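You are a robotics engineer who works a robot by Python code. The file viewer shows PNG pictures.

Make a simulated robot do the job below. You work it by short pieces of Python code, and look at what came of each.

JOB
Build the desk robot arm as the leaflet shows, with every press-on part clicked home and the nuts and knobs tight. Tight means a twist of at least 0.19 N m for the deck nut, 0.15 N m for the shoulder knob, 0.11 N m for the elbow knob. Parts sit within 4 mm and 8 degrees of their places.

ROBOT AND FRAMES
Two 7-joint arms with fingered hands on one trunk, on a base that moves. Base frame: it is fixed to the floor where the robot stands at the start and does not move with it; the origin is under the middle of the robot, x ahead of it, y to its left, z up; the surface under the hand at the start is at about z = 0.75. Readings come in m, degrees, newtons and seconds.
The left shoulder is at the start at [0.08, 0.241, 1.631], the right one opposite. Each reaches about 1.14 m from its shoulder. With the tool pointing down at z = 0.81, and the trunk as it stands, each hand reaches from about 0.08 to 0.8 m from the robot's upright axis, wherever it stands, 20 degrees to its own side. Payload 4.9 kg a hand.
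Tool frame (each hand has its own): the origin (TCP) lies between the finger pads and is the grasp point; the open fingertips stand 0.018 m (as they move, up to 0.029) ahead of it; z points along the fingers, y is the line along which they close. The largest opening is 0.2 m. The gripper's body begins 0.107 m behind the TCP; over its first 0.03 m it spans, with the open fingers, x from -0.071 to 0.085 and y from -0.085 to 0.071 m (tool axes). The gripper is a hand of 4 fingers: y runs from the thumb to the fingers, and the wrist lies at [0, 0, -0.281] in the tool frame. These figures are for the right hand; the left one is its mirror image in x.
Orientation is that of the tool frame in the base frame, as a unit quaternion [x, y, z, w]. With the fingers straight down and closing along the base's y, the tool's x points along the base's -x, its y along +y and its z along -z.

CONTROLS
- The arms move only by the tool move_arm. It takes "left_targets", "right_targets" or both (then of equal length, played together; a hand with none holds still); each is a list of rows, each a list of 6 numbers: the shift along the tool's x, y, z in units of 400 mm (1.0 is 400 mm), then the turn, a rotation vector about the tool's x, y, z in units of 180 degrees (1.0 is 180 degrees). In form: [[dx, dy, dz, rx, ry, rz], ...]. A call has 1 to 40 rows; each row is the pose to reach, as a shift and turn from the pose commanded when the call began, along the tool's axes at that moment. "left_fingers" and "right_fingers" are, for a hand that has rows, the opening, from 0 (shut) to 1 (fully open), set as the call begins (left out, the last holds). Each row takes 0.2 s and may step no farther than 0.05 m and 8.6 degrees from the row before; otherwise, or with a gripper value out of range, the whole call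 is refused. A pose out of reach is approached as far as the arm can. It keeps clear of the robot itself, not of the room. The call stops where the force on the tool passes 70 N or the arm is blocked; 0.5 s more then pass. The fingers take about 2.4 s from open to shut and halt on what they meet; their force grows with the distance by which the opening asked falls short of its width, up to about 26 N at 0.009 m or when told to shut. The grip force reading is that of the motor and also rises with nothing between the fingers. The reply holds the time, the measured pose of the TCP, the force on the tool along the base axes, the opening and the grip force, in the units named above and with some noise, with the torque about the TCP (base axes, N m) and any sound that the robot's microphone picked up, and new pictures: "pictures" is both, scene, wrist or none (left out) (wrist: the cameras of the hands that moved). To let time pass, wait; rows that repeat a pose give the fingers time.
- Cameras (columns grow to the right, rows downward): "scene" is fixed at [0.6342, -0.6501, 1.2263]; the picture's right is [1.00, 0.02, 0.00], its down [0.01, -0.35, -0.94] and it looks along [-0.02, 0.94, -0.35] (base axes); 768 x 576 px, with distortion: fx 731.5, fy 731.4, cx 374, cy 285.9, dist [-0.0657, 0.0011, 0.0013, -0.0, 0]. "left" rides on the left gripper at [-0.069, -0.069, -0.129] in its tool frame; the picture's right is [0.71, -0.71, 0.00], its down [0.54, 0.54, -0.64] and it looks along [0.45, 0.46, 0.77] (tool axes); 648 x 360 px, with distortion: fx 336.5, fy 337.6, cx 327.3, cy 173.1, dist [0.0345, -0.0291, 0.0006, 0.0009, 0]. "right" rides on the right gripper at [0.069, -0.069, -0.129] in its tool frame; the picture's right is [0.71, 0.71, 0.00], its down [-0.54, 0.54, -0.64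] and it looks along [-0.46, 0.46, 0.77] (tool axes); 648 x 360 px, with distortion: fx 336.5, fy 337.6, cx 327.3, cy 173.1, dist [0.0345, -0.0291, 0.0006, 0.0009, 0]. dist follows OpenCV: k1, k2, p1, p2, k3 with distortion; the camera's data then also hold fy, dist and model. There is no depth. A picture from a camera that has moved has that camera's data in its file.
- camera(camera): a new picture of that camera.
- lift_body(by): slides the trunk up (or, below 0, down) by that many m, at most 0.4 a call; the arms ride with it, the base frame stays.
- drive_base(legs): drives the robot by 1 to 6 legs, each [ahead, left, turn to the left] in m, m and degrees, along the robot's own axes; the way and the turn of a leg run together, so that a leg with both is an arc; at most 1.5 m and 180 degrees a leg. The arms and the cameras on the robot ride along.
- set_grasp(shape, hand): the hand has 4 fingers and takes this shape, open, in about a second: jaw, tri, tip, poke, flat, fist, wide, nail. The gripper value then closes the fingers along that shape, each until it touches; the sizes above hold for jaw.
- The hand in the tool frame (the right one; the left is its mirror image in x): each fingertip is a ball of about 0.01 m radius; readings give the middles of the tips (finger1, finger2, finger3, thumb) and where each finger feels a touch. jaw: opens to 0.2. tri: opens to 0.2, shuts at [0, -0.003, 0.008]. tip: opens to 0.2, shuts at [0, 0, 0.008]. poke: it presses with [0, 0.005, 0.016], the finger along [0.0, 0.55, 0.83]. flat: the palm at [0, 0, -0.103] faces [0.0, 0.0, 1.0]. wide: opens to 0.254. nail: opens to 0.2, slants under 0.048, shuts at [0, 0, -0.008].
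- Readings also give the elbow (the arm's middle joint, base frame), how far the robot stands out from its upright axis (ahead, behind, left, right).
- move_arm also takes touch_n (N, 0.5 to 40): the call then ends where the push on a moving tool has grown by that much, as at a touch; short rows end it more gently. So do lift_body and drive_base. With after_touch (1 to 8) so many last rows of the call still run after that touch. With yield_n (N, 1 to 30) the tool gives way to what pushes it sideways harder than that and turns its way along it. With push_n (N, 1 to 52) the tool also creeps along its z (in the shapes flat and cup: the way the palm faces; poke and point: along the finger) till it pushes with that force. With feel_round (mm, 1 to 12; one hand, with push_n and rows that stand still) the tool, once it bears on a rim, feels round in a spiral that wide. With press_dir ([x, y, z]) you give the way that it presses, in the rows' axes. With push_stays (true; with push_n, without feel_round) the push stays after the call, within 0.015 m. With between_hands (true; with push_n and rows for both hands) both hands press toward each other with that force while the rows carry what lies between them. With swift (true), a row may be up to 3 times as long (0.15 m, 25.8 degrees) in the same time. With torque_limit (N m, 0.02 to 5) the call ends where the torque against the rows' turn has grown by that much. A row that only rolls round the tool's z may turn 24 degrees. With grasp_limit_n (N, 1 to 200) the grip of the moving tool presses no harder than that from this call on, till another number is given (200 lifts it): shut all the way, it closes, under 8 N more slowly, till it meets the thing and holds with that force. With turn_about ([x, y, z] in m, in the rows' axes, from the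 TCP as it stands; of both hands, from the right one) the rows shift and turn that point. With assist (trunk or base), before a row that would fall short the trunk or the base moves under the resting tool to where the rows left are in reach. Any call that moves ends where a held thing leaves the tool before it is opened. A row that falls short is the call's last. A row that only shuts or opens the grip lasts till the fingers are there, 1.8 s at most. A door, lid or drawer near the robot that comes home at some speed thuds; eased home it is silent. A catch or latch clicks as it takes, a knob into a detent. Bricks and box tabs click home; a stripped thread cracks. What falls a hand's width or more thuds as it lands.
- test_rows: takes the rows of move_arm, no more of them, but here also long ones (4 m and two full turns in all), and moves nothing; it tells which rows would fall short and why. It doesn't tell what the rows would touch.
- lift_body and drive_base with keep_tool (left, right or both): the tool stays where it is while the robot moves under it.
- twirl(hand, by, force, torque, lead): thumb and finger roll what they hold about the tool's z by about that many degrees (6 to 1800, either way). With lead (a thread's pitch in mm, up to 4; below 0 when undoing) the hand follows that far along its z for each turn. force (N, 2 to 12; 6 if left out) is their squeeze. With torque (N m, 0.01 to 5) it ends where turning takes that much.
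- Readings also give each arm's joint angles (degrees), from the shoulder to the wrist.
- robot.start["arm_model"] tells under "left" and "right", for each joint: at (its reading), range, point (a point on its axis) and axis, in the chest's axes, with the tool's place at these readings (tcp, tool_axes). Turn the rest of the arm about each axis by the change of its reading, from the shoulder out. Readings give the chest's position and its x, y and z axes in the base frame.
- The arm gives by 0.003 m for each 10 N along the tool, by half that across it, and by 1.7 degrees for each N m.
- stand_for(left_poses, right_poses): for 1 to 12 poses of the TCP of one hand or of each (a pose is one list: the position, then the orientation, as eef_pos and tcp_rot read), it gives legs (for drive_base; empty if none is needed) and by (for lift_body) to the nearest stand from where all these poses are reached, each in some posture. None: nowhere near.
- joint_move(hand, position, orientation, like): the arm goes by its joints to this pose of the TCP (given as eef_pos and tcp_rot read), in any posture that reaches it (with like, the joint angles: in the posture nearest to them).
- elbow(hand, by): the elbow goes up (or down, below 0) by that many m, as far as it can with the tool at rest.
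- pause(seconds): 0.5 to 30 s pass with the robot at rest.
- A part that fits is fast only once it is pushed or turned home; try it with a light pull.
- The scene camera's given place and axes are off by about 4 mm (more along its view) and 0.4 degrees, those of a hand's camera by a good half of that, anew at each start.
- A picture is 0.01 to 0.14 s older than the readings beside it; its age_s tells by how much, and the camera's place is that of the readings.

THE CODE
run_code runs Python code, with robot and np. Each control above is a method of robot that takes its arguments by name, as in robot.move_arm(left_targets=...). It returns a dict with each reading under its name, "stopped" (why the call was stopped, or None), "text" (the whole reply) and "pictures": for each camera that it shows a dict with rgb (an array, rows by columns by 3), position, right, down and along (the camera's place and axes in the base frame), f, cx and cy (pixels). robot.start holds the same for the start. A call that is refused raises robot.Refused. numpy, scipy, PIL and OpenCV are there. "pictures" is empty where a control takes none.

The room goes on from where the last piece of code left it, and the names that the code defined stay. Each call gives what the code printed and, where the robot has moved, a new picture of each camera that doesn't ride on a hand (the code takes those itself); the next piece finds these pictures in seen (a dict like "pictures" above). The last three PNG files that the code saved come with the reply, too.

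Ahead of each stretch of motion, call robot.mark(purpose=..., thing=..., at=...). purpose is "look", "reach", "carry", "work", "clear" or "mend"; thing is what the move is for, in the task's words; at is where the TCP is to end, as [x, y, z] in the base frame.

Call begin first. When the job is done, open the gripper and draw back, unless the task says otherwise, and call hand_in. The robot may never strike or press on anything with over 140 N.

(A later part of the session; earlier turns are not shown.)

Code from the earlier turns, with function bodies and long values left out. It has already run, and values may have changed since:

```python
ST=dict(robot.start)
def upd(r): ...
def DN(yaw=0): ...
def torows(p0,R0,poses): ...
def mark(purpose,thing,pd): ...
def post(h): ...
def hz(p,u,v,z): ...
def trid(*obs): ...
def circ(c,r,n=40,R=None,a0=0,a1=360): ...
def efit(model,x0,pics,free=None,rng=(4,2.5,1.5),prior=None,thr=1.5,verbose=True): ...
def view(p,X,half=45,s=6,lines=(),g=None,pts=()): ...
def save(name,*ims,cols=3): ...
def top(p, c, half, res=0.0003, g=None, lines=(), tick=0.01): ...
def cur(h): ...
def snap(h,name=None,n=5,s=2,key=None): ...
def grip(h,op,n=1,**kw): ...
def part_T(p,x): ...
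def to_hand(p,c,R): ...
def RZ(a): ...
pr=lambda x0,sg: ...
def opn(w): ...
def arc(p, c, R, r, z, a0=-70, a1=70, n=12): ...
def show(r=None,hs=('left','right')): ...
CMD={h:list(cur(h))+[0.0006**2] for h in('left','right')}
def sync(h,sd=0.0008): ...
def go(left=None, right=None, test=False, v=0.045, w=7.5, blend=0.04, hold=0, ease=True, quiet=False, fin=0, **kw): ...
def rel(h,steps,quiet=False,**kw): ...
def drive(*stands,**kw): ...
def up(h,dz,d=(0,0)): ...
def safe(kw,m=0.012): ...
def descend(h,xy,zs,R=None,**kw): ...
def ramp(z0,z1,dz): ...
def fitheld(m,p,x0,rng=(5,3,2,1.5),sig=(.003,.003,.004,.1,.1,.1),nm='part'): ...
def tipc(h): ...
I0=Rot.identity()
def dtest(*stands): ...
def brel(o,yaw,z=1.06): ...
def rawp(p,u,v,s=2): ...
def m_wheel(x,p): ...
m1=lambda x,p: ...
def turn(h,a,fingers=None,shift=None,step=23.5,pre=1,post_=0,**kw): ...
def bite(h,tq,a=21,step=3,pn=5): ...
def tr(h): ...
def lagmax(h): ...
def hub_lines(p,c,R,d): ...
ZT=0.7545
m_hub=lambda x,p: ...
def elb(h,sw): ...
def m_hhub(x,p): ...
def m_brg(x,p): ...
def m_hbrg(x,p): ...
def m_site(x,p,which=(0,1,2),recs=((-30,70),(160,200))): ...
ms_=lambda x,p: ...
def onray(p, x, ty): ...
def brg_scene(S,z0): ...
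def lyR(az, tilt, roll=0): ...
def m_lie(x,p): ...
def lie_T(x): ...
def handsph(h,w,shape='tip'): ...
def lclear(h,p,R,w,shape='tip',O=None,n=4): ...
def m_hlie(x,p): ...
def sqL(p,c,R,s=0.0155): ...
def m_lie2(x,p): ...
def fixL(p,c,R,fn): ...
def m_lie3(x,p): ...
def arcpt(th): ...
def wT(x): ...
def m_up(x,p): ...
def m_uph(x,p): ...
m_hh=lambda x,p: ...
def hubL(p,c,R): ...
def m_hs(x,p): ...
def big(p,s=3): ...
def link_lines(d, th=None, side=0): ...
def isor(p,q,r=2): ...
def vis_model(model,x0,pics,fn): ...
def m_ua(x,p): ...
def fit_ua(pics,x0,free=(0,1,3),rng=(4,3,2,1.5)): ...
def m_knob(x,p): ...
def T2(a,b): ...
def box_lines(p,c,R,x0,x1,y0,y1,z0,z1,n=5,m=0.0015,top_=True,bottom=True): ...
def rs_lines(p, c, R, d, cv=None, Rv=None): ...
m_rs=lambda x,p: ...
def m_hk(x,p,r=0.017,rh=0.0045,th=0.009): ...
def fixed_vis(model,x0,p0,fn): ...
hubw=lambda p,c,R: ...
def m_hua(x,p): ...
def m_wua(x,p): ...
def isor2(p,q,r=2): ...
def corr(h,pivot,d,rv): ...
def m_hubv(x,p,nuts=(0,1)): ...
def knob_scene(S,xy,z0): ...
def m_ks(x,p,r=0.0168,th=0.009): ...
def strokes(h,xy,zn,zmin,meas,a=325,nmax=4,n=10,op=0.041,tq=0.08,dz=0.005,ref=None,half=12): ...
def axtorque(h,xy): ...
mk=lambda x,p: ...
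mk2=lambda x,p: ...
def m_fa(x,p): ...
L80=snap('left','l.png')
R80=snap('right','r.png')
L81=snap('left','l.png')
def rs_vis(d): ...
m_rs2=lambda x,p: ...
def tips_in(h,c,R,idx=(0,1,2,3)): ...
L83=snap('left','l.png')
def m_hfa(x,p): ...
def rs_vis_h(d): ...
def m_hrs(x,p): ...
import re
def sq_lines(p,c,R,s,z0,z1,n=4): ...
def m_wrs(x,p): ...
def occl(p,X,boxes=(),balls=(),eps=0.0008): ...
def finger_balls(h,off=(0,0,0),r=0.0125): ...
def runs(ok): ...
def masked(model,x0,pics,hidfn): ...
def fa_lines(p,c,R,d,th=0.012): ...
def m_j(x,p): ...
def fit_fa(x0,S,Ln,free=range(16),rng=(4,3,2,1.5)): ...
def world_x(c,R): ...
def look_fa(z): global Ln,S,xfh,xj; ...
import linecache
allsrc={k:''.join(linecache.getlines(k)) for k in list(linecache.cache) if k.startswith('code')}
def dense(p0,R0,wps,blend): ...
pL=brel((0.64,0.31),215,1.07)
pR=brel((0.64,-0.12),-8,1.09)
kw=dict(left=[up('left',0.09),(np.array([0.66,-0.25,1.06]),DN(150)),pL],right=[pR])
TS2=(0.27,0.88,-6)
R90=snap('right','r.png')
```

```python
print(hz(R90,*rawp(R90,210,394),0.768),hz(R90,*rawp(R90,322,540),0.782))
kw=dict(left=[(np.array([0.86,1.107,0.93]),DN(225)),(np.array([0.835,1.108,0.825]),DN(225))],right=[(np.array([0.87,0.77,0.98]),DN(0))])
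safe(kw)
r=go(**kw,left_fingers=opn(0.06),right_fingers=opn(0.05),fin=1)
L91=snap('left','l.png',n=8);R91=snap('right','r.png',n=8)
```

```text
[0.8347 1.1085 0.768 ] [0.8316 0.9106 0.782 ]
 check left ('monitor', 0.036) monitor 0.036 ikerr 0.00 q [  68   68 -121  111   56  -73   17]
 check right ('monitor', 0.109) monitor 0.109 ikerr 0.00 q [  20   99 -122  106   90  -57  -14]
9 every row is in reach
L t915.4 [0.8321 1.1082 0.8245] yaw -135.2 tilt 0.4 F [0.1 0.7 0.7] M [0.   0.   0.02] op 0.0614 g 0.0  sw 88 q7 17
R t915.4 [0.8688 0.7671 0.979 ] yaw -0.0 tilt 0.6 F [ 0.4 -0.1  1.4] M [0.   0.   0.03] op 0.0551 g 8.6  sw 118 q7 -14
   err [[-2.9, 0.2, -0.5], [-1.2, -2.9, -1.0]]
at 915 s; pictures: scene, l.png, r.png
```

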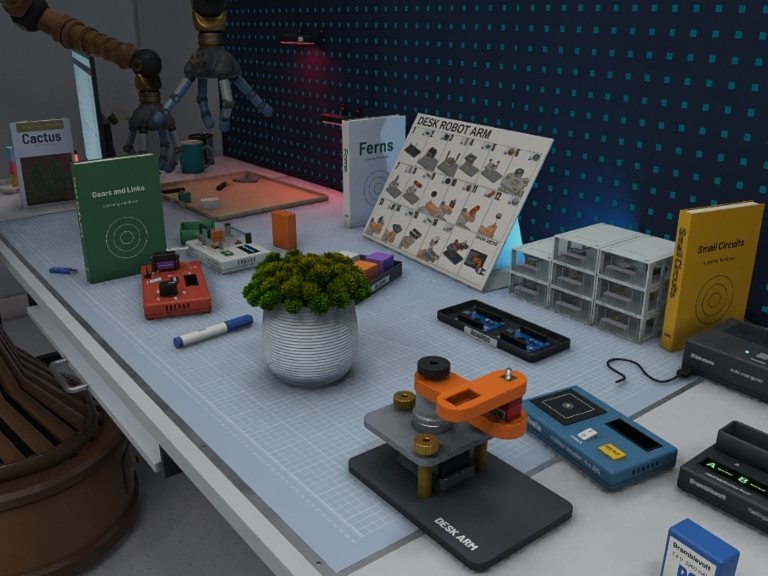

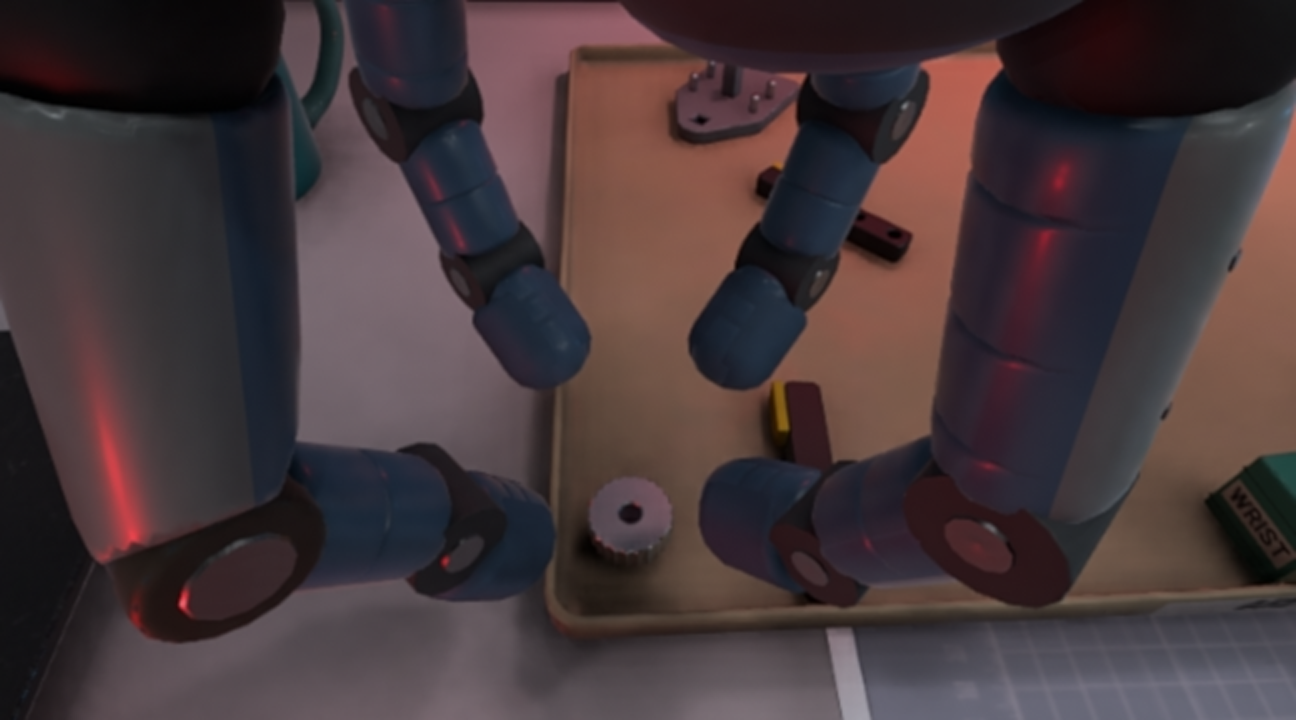

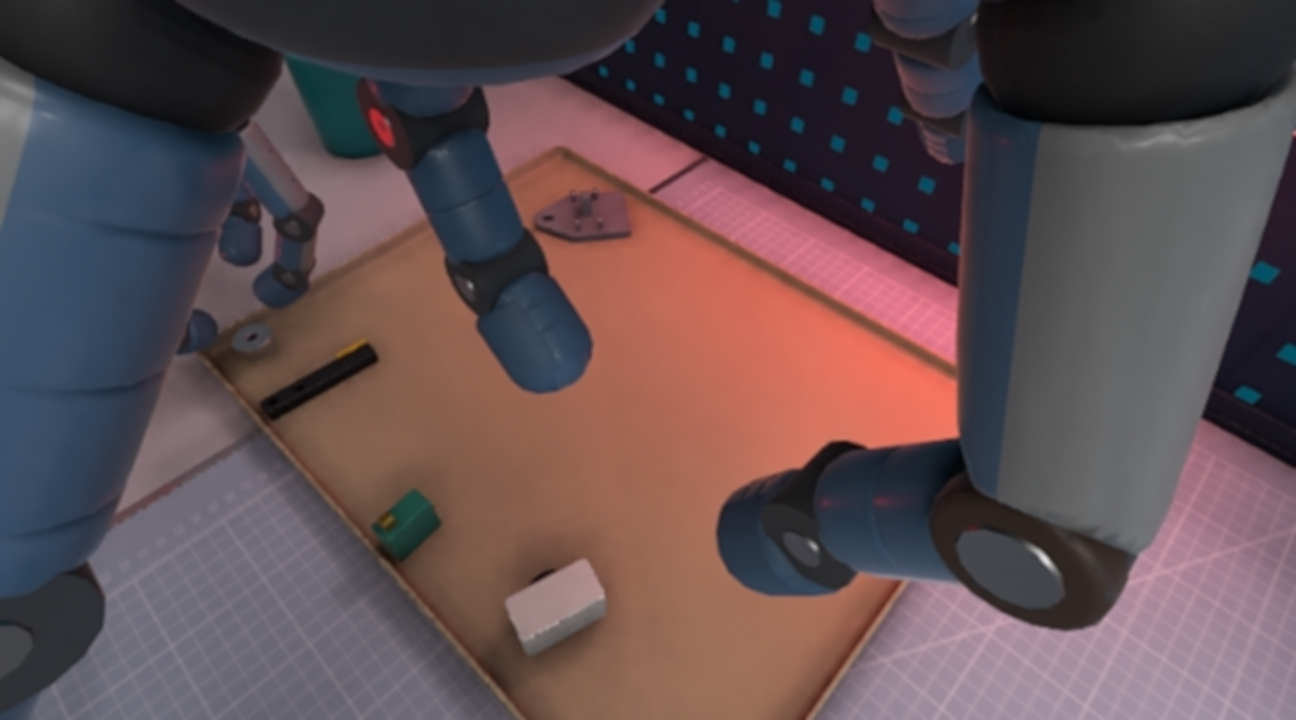

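```python
X,e=trid((L91,*rawp(L91,630,513)),(R91,*rawp(R91,252,337)));print(X,e)
def m_k2(x,p):
    c=np.array(x[:3]);return [circ(c,x[3],28),circ(c,x[4],12),arc(p,c,I0,x[3],-x[5],-60,60,10)]
xk=efit(m_k2,[X[0],X[1],X[2],0.013,0.0035,0.009],[L91,R91],rng=(3,2,1.5))
save('a.png',view(L91,xk[:3],45,7,lines=m_k2(xk,L91)),view(R91,xk[:3],26,12,lines=m_k2(xk,R91)),top(L91,(0.84,1.09,0.764),0.06,0.0002))
```

```text
[0.8351 1.1112 0.764 ] [0.0002 0.0002]
fit [0.8348 1.1111 0.764  0.013  0.0034 0.0091] n 95/100 med 0.25 px
at 915 s; pictures: a.png
```

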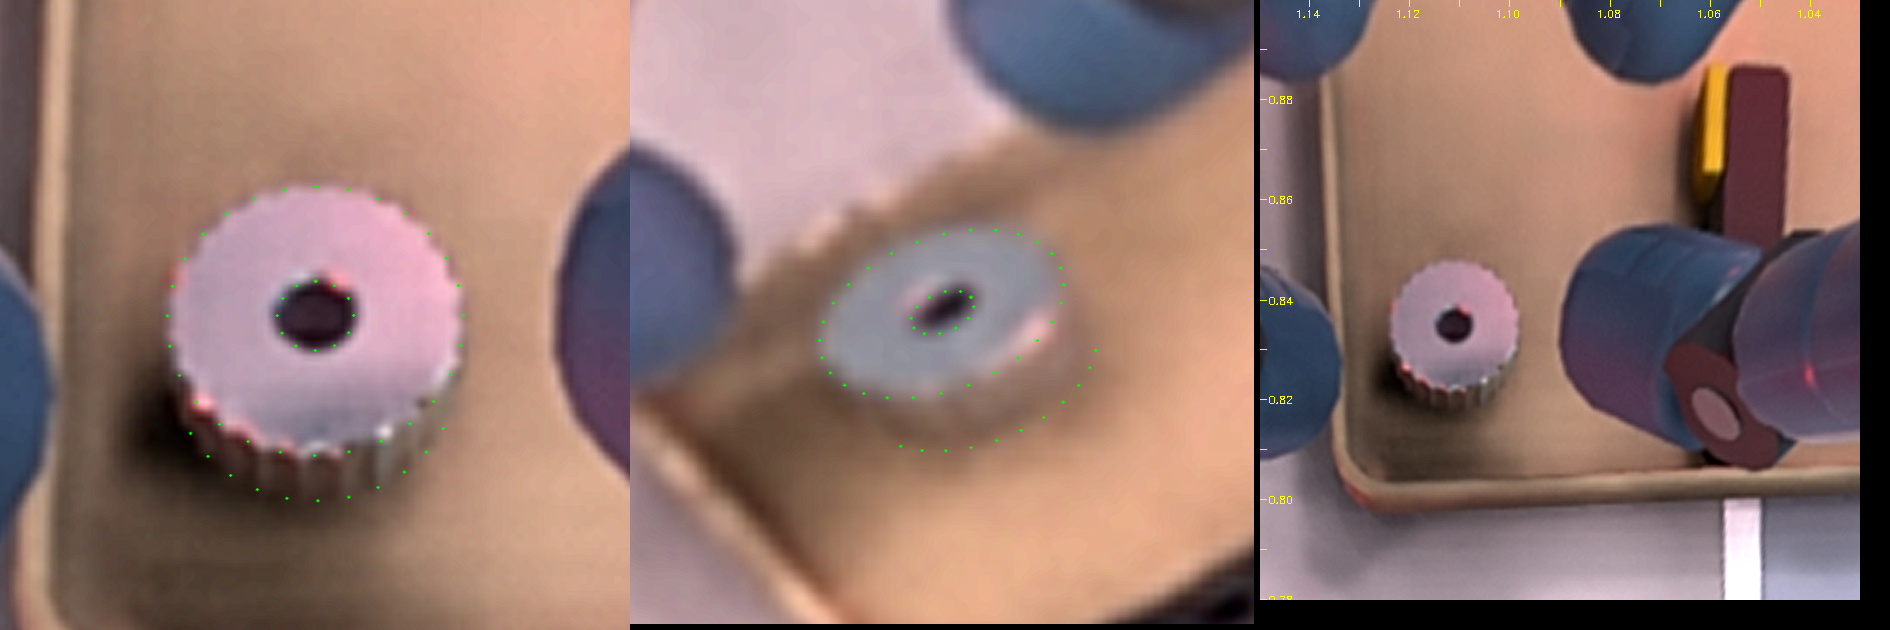

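```python
KN=xk[:3].copy()
p=cur('left')[0];e=p-CMD['left'][0];print(e)
r=descend('left',KN[:2]-0.5*e[:2],[0.815,0.805,0.797,0.793,0.792],left_fingers=opn(0.015))
L92=snap('left',n=6)
xk=efit(m_k2,np.r_[KN,xk[3:]],[L92],free=[0,1],rng=(4,3,2,1.5));print(tipc('left'),ST['left_fingertips'])
save('a.png',view(L92,xk[:3],90,4,lines=m_k2(xk,L92)))
```

```text
[-0.001   0.0001 -0.0002]
L t916.9 [0.8357 1.1086 0.7918] yaw -135.3 tilt 0.5 F [-0.8  0.3  0.2] M [-0.01 -0.    0.  ] op 0.0188 g 9.4  sw 88 q7 15
fit [0.8368 1.1104 0.764  0.013  0.0034 0.0091] n 31/50 med 0.26 px
[0.8351 1.109 ] [[-0.0138, 0.0003, 0.0052], [0.0003, 0.0142, 0.0053], [0.0136, 0.0, 0.0046], [-0.0005, -0.0156, 0.006]]
at 917 s; pictures: scene, a.png
```

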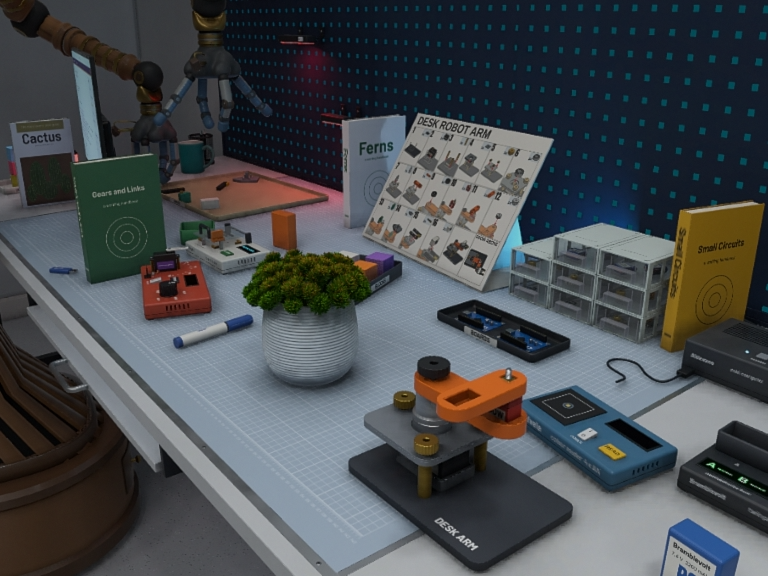

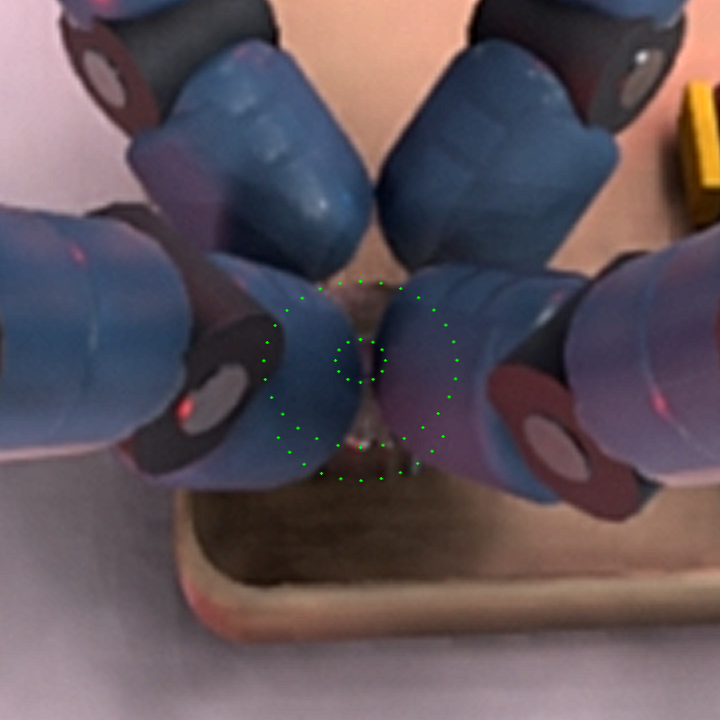

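```python
p=CMD['left'][0]
r=descend('left',p[:2]+[0,0.001],ramp(p[2],0.774,0.002),touch_n=2)
print(ST['left_fingertips'])
if r['stopped']:
    mark('work','slide the silver knob out of the corner',[0.844,1.096,0.78])
    p,R=CMD['left'][:2];poses=[(p+np.array([0.009,-0.015,0])*t,R) for t in (0,0.15,0.35,0.55,0.75,0.9,1,1)]
    r=upd(robot.move_arm(left_targets=torows(p,R,poses),push_n=2.5));show(r,('left',));sync('left')
L92=snap('left','l.png',n=6)
```

```text
STOPPED: stopped in row 4 (left hand): the force on the tool changed by as much as was asked; the commanded pose now lies on the row's line, as far along as the tool got
L t918.2 [0.8364 1.1085 0.7875] yaw -135.3 tilt 0.4 F [-0.6 -0.4  1.8] M [-0.02  0.01  0.01] op 0.0147 g 0.1 touch (-15.4,-0.7,19.1) - - - sw 88 q7 15
[[-0.0171, -0.0003, 0.0078], [-0.0001, 0.0171, 0.0083], [0.0163, 0.0001, 0.0083], [-0.0002, -0.017, 0.0081]]
L t919.9 [0.8451 1.095  0.7868] yaw -135.3 tilt 0.5 F [-0.4  0.7  2.3] M [0.02 0.01 0.04] op 0.0152 g 0.0 touch - - - (-0.4,-17.1,17.7) sw 87 q7 16
at 920 s; pictures: scene, l.png
```

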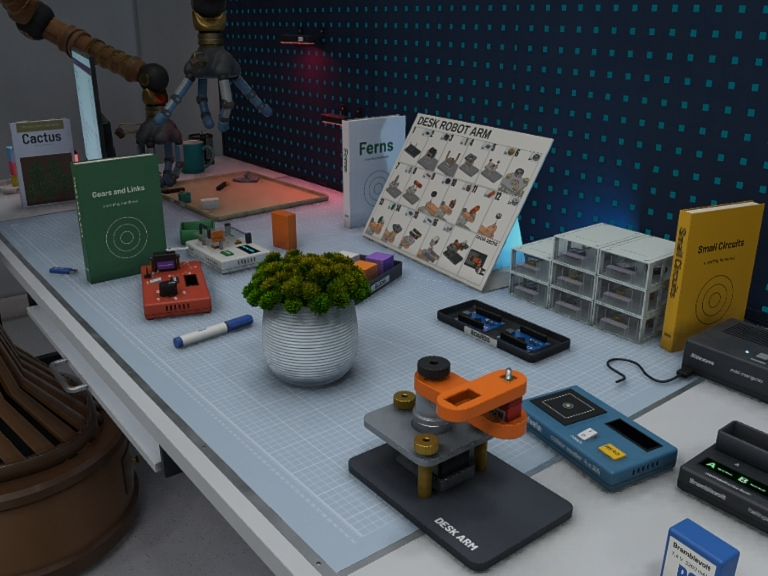

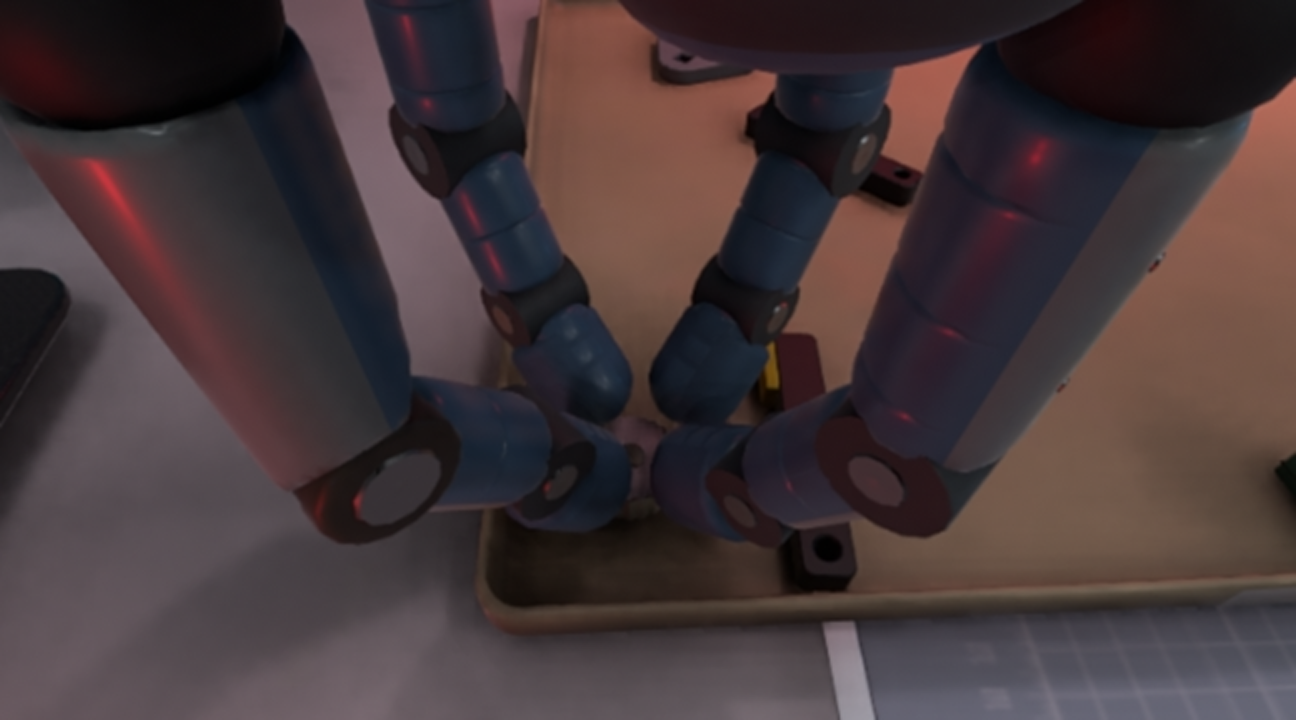

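```python
mark('reach','silver elbow knob',[0.845,1.096,0.775])
r=rel('left',[(0,0,0.003)]*2,left_fingers=opn(0.037))
L92=snap('left',n=6);R92=snap('right',n=6)
xk=efit(m_k2,[0.845,1.097,0.7675,0.0128,0.0034,0.009],[L92],free=[0,1],rng=(5,4,3,2,1.5));print(tipc('left'),ST['left_fingertips'])
save('a.png',view(L92,xk[:3],120,3,lines=m_k2(xk,L92)),view(R92,xk[:3],60,6,lines=m_k2(xk,R92)))
```

```text
L t920.6 [0.8453 1.0951 0.7889] yaw -135.2 tilt 0.6 F [ 0.2  0.5 -0.8] M [-0.03 -0.02  0.04] op 0.0372 g 0.1  sw 87 q7 16
fit [0.8421 1.0978 0.7675 0.0128 0.0034 0.009 ] n 47/50 med 0.30 px
[0.8448 1.0952] [[-0.0282, 0.0006, 0.0073], [-0.0007, 0.0281, 0.0075], [0.0277, 0.0006, 0.0076], [0.0006, -0.0289, 0.0083]]
at 921 s; pictures: scene, a.png
```

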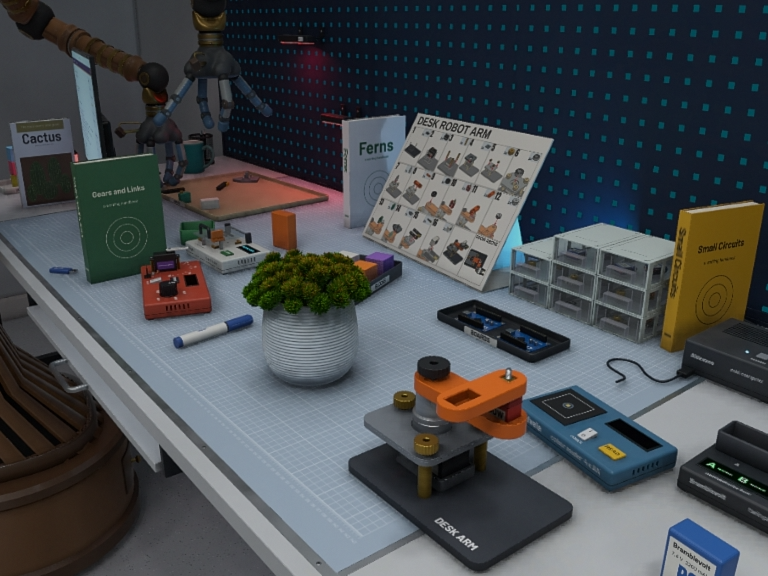

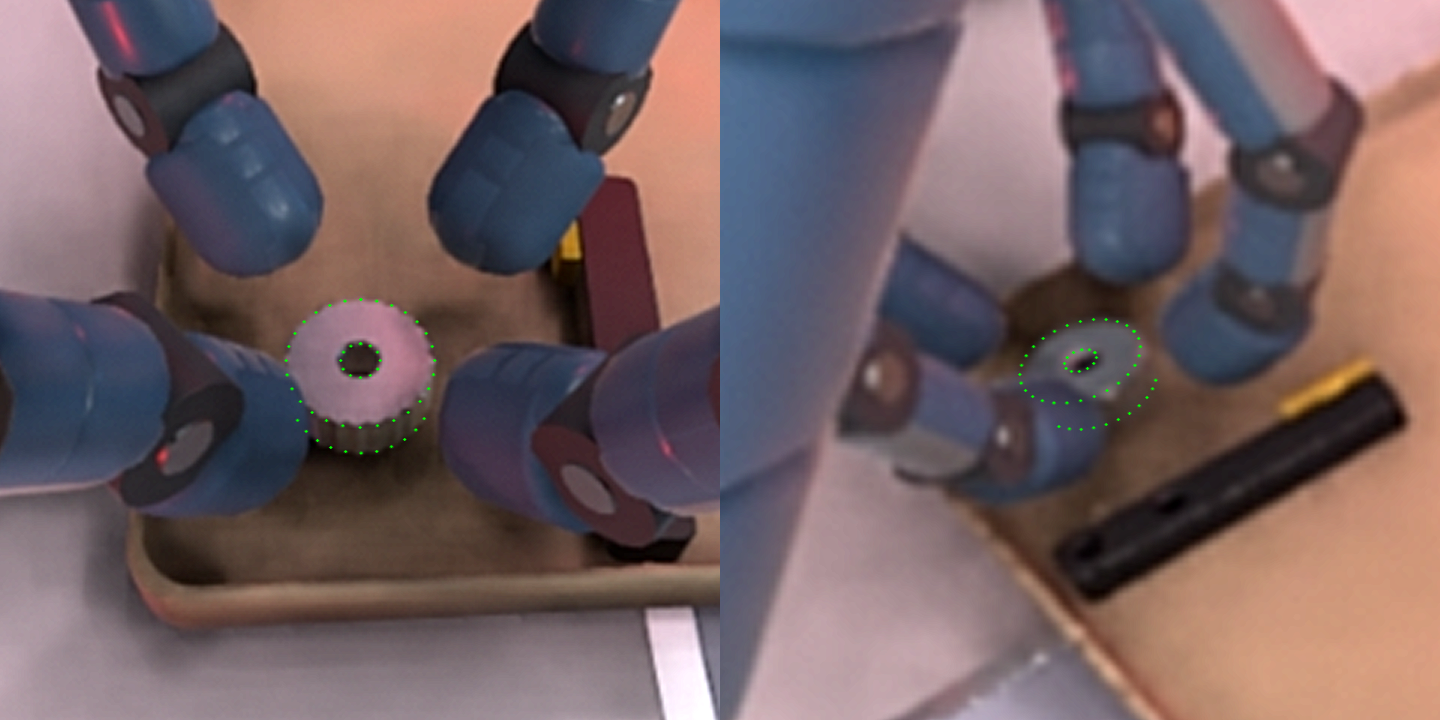

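```python
d=xk[:2]-tipc('left');print(d);p=CMD['left'][0]
r=descend('left',p[:2]+0.8*d,[0.786,0.782,0.779,0.777,0.7755,0.774,0.7725,0.771],touch_n=2)
print(ST['left_fingertips'])
L92=snap('left',n=6)
xk=efit(m_k2,xk,[L92],free=[0,1],rng=(5,4,3,2,1.5));print(tipc('left'))
save('a.png',view(L92,xk[:3],120,3,lines=m_k2(xk,L92)))
```

```text
[-0.0028  0.0025]
STOPPED: stopped in row 7 (left hand): the force on the tool changed by as much as was asked; the commanded pose now lies on the row's line, as far along as the tool got
L t922.6 [0.8429 1.0986 0.7748] yaw -135.2 tilt 0.5 F [0.5 0.2 0.7] M [-0.02  0.02  0.  ] op 0.0378 g 0.0  sw 87 q7 15
[[-0.0282, 0.0006, 0.0073], [0.0004, 0.0292, 0.0081], [0.0277, 0.0006, 0.0076], [0.0006, -0.0289, 0.0083]]
fit [0.8424 1.0986 0.7675 0.0128 0.0034 0.009 ] n 50/50 med 0.30 px
[0.8428 1.0983]
at 923 s; pictures: scene, a.png
```

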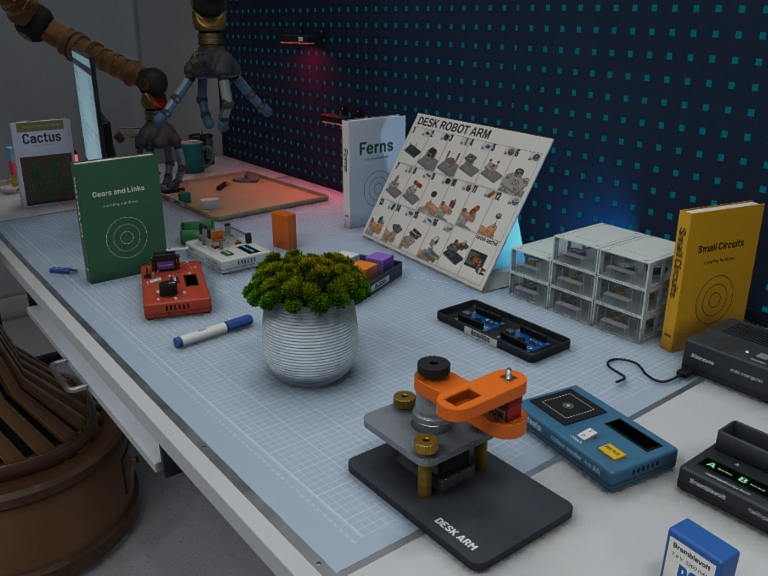

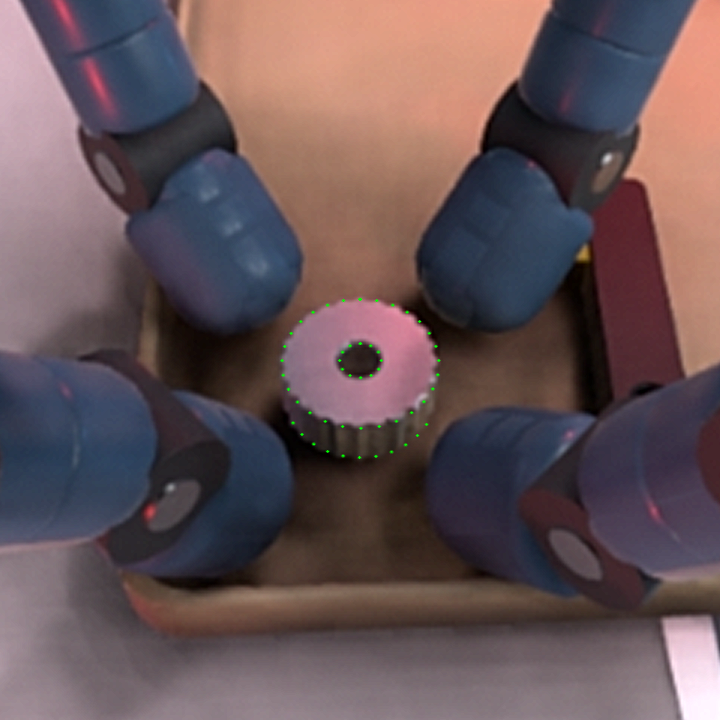

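```python
r=grip('left',0.0,grasp_limit_n=10)
mark('carry','silver elbow knob',[0.552,-0.497,0.93])
r=rel('left',[(0,0,z) for z in(0.006,0.014,0.024,0.035)])
L93=snap('left',n=6)
def m_hk2(x,p): return m_hk(x,p,r=0.0128,rh=0.0034,th=0.009)
x0=to_hand(L92,xk[:3],RZ(0));xkh=fitheld(m_hk2,L93,x0,nm='knob');print(ST['left_fingertips'])
c,R=part_T(L93,xkh);R93=snap('right',n=6)
save('a.png',view(L93,c,80,4,lines=m_hk2(xkh,L93)),view(R93,c,40,8))
```

```text
L t924.1 [0.8428 1.0985 0.7747] yaw -135.2 tilt 0.4 F [-0.  -0.3  1.1] M [ 0.05 -0.    0.  ] op 0.0213 g 10.1 touch (-10.9,-0.4,7.9) (0.4,13.5,8.1) (14.4,0.0,7.7) (0.2,-11.9,8.1) sw 87 q7 15
L t925.5 [0.8425 1.0971 0.8087] yaw -135.2 tilt 0.4 F [ 0.7 -0.7 -0.4] M [-0.02 -0.03  0.03] op 0.0216 g 10.1 touch (-10.9,0.3,7.9) (-0.5,13.3,8.3) (14.2,-0.8,7.9) (-0.2,-12.3,8.0) sw 86 q7 16
knob [0.8433 1.0978 0.8024] axis [1.9 0.1] yaw 0.0 in hand [1.1 0.1 6.3]
[[-0.0196, -0.0001, 0.0073], [-0.0004, 0.0192, 0.0074], [0.02, 0.0001, 0.0068], [-0.0002, -0.0194, 0.0081]]
at 925 s; pictures: scene, a.png
```

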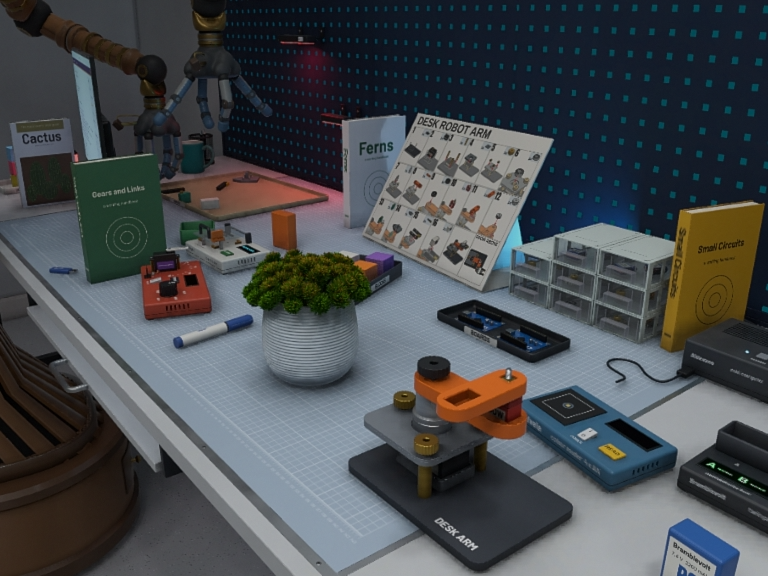

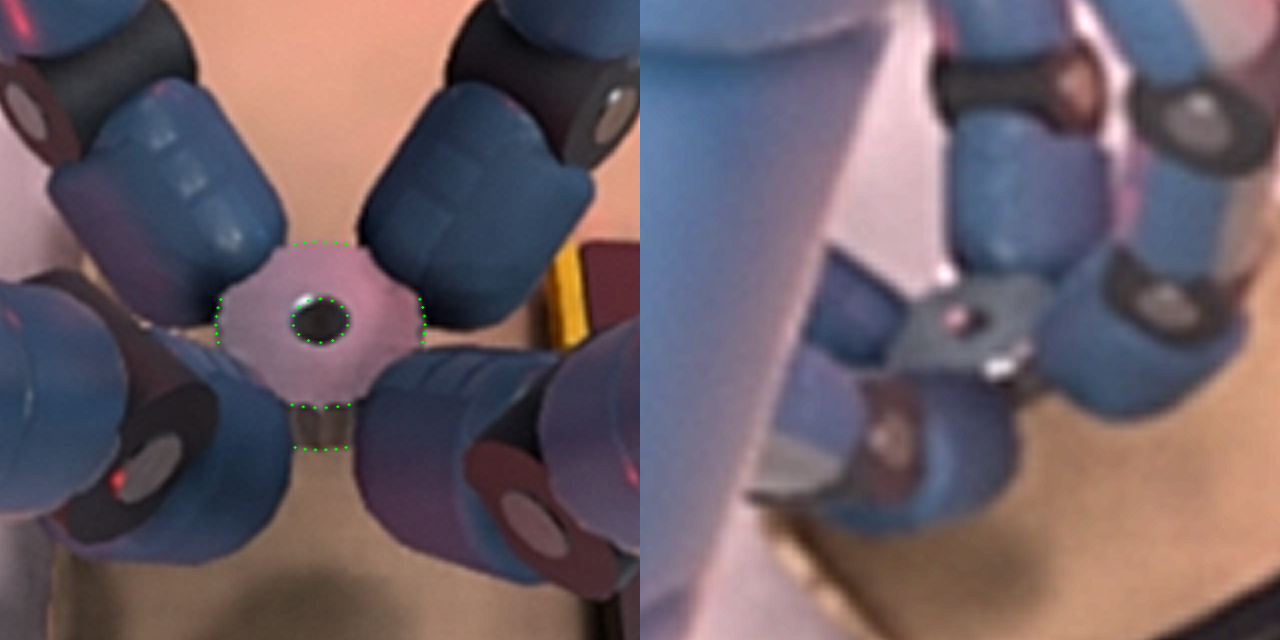

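```python
def gs_lines(p,c,R,d,bottom=True,z0=0):
    # origin: bottom under the shaft; +x toward the shaft end
    a,b,w,h,s,hs=d[:6];L=[c+R.apply(l) for l in box_lines(p,c,R,-a,b,-w/2,w/2,z0,h,n=5,m=0.001,bottom=bottom)]
    return L+sq_lines(p,c,R,s,h,h+hs,n=3)
def m_gs(x,p):
    off=np.r_[x[10:13]] if p['t']<900 else np.zeros(3)
    return [l-off for l in gs_lines(p,np.array(x[:3]),RZ(x[3]),x[4:10])]
x0=np.array([0.826,0.9115,ZT,180,0.022,0.008,0.0145,0.027,0.006,0.006,0,0,0])
pics=[R91,L81,L83]
save('a.png',*[view(p,(0.833,0.911,0.77),30,10,lines=m_gs(x0,p)) for p in pics+[R93,L92,L91]])
```

```text
at 925 s; pictures: a.png
```

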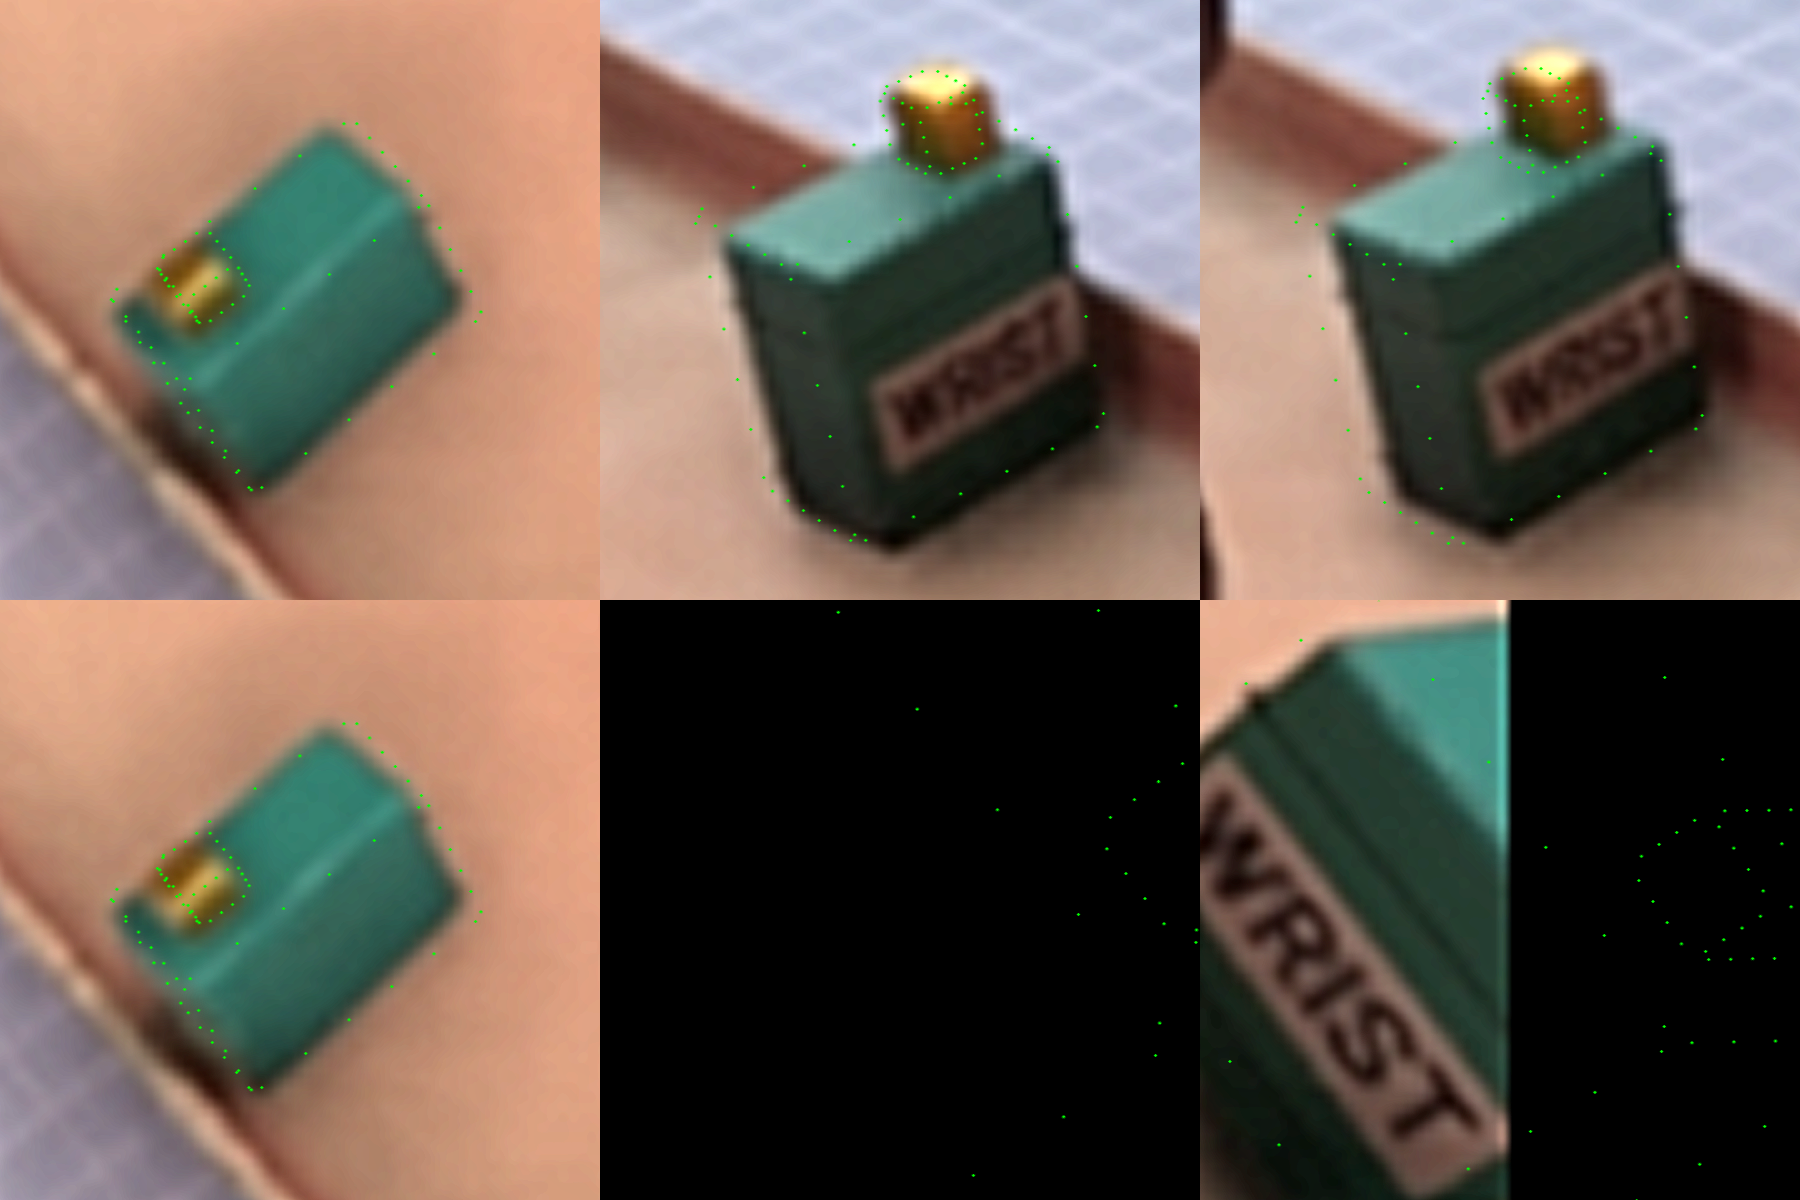

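```python
x0[:2]=[0.8248,0.9120];x0[3]=184;x0[10:13]=[0.0008,0,0]
xg=efit(m_gs,x0,[R91,L81],free=[0,1,3,4,5,6,7,8,9,10,11,12],rng=(3,2,1.5),prior=pr(x0,[.003,.003,.003,5]+[.002]*6+[.002]*3))
GC=xg[:3]+RZ(xg[3]).apply([(xg[5]-xg[4])/2,0,0]);print(GC)
save('b.png',*[view(p,(0.833,0.911,0.77),30,10,lines=m_gs(xg,p)) for p in [R91,L81]])
mark('reach','green wrist servo',[GC[0],GC[1],0.783])
pL=brel((0.64,0.32),335,1.07);print(pL[0])
kw=dict(left=[up('left',0.12,(0.03,0.01)),(np.array([0.92,1.125,1.02]),DN(280)),pL],right=[(CMD['right'][0]+[0,0.01,-0.02],DN(1)),(np.array([GC[0]+0.005,GC[1]-0.02,0.9]),DN(xg[3]-180)),(np.array([GC[0],GC[1],0.835]),DN(xg[3]-180))])
safe(kw)
```

```text
fit [  0.8241   0.9104   0.7545 186.9826   0.0224   0.0067   0.0137   0.0272   0.0064   0.0069  -0.0005  -0.001    0.0011] n 132/144 med 0.23 px
[0.8319 0.9114 0.7545]
[0.9594 1.108  1.07  ]
 check left ('monitor', 0.053) monitor 0.053 ikerr 0.00 q [ 60  81 -95 108  80 -88 121]
 check right ('monitor', 0.043) monitor 0.043 ikerr 0.00 q [   0   85 -129   91   83  -51   -9]
20 every row is in reach
at 925 s; pictures: scene, b.png
```

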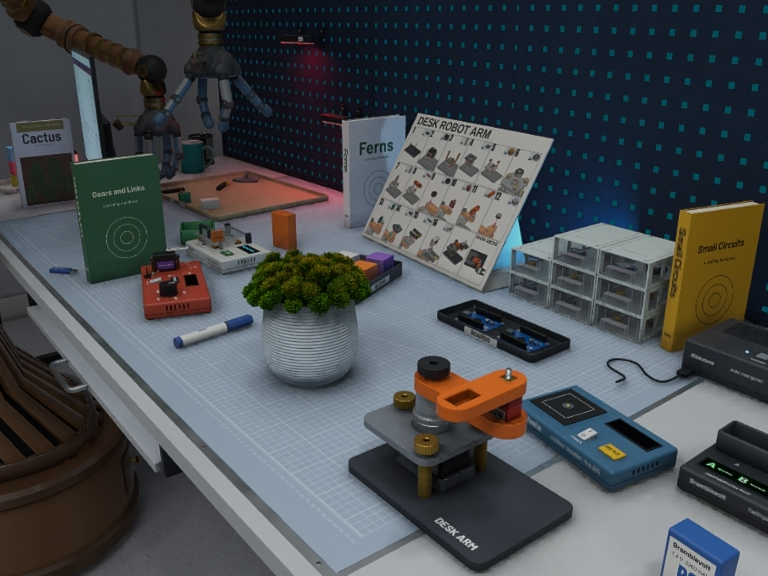

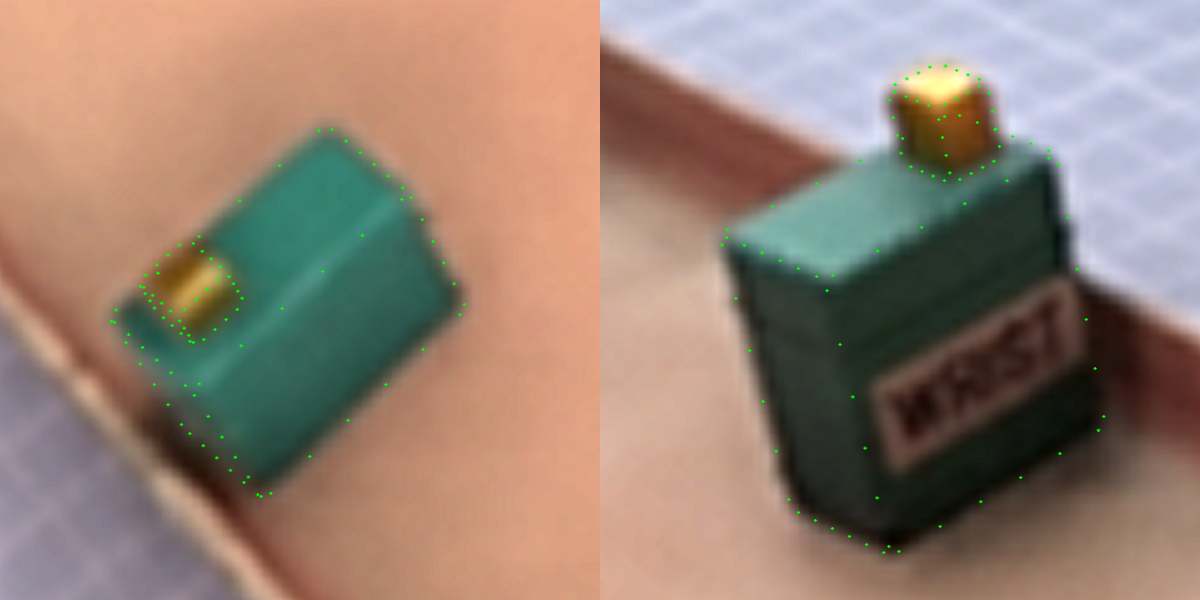

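```python
r=go(**kw,right_fingers=opn(0.036),fin=1)
R94=snap('right','r.png',n=8);L94=snap('left','l.png',n=6)
for p,uv in [(L80,None)]:
    save('a.png',top(L80,(0.75,0.92,0.755),0.1,0.0003),top(R80,(0.70,0.88,0.755),0.12,0.00036))
print(ST['right_fingertips'])
```

```text
L t930.3 [0.9583 1.1078 1.0698] yaw -24.9 tilt 0.2 F [0.5 0.1 0.1] M [-0.01 -0.01  0.02] op 0.0212 g 10.3 touch (-10.9,0.3,8.1) (0.6,13.1,7.9) (13.7,-0.4,8.0) (0.1,-11.8,8.3) sw 71 q7 118
R t930.3 [0.8299 0.9114 0.8344] yaw 7.1 tilt 0.3 F [-0.1 -0.1  0.2] M [-0.03 -0.01  0.  ] op 0.0355 g 0.1  sw 113 q7 -9
   err [[-1.0, -0.2, -0.2], [-2.0, -0.0, -0.6]]
[[0.1441, -0.0003, -0.0106], [-0.0001, 0.0283, 0.0078], [-0.1457, 0.0, -0.0121], [-0.0002, -0.0281, 0.0079]]
at 930 s; pictures: scene, r.png, l.png, a.png
```

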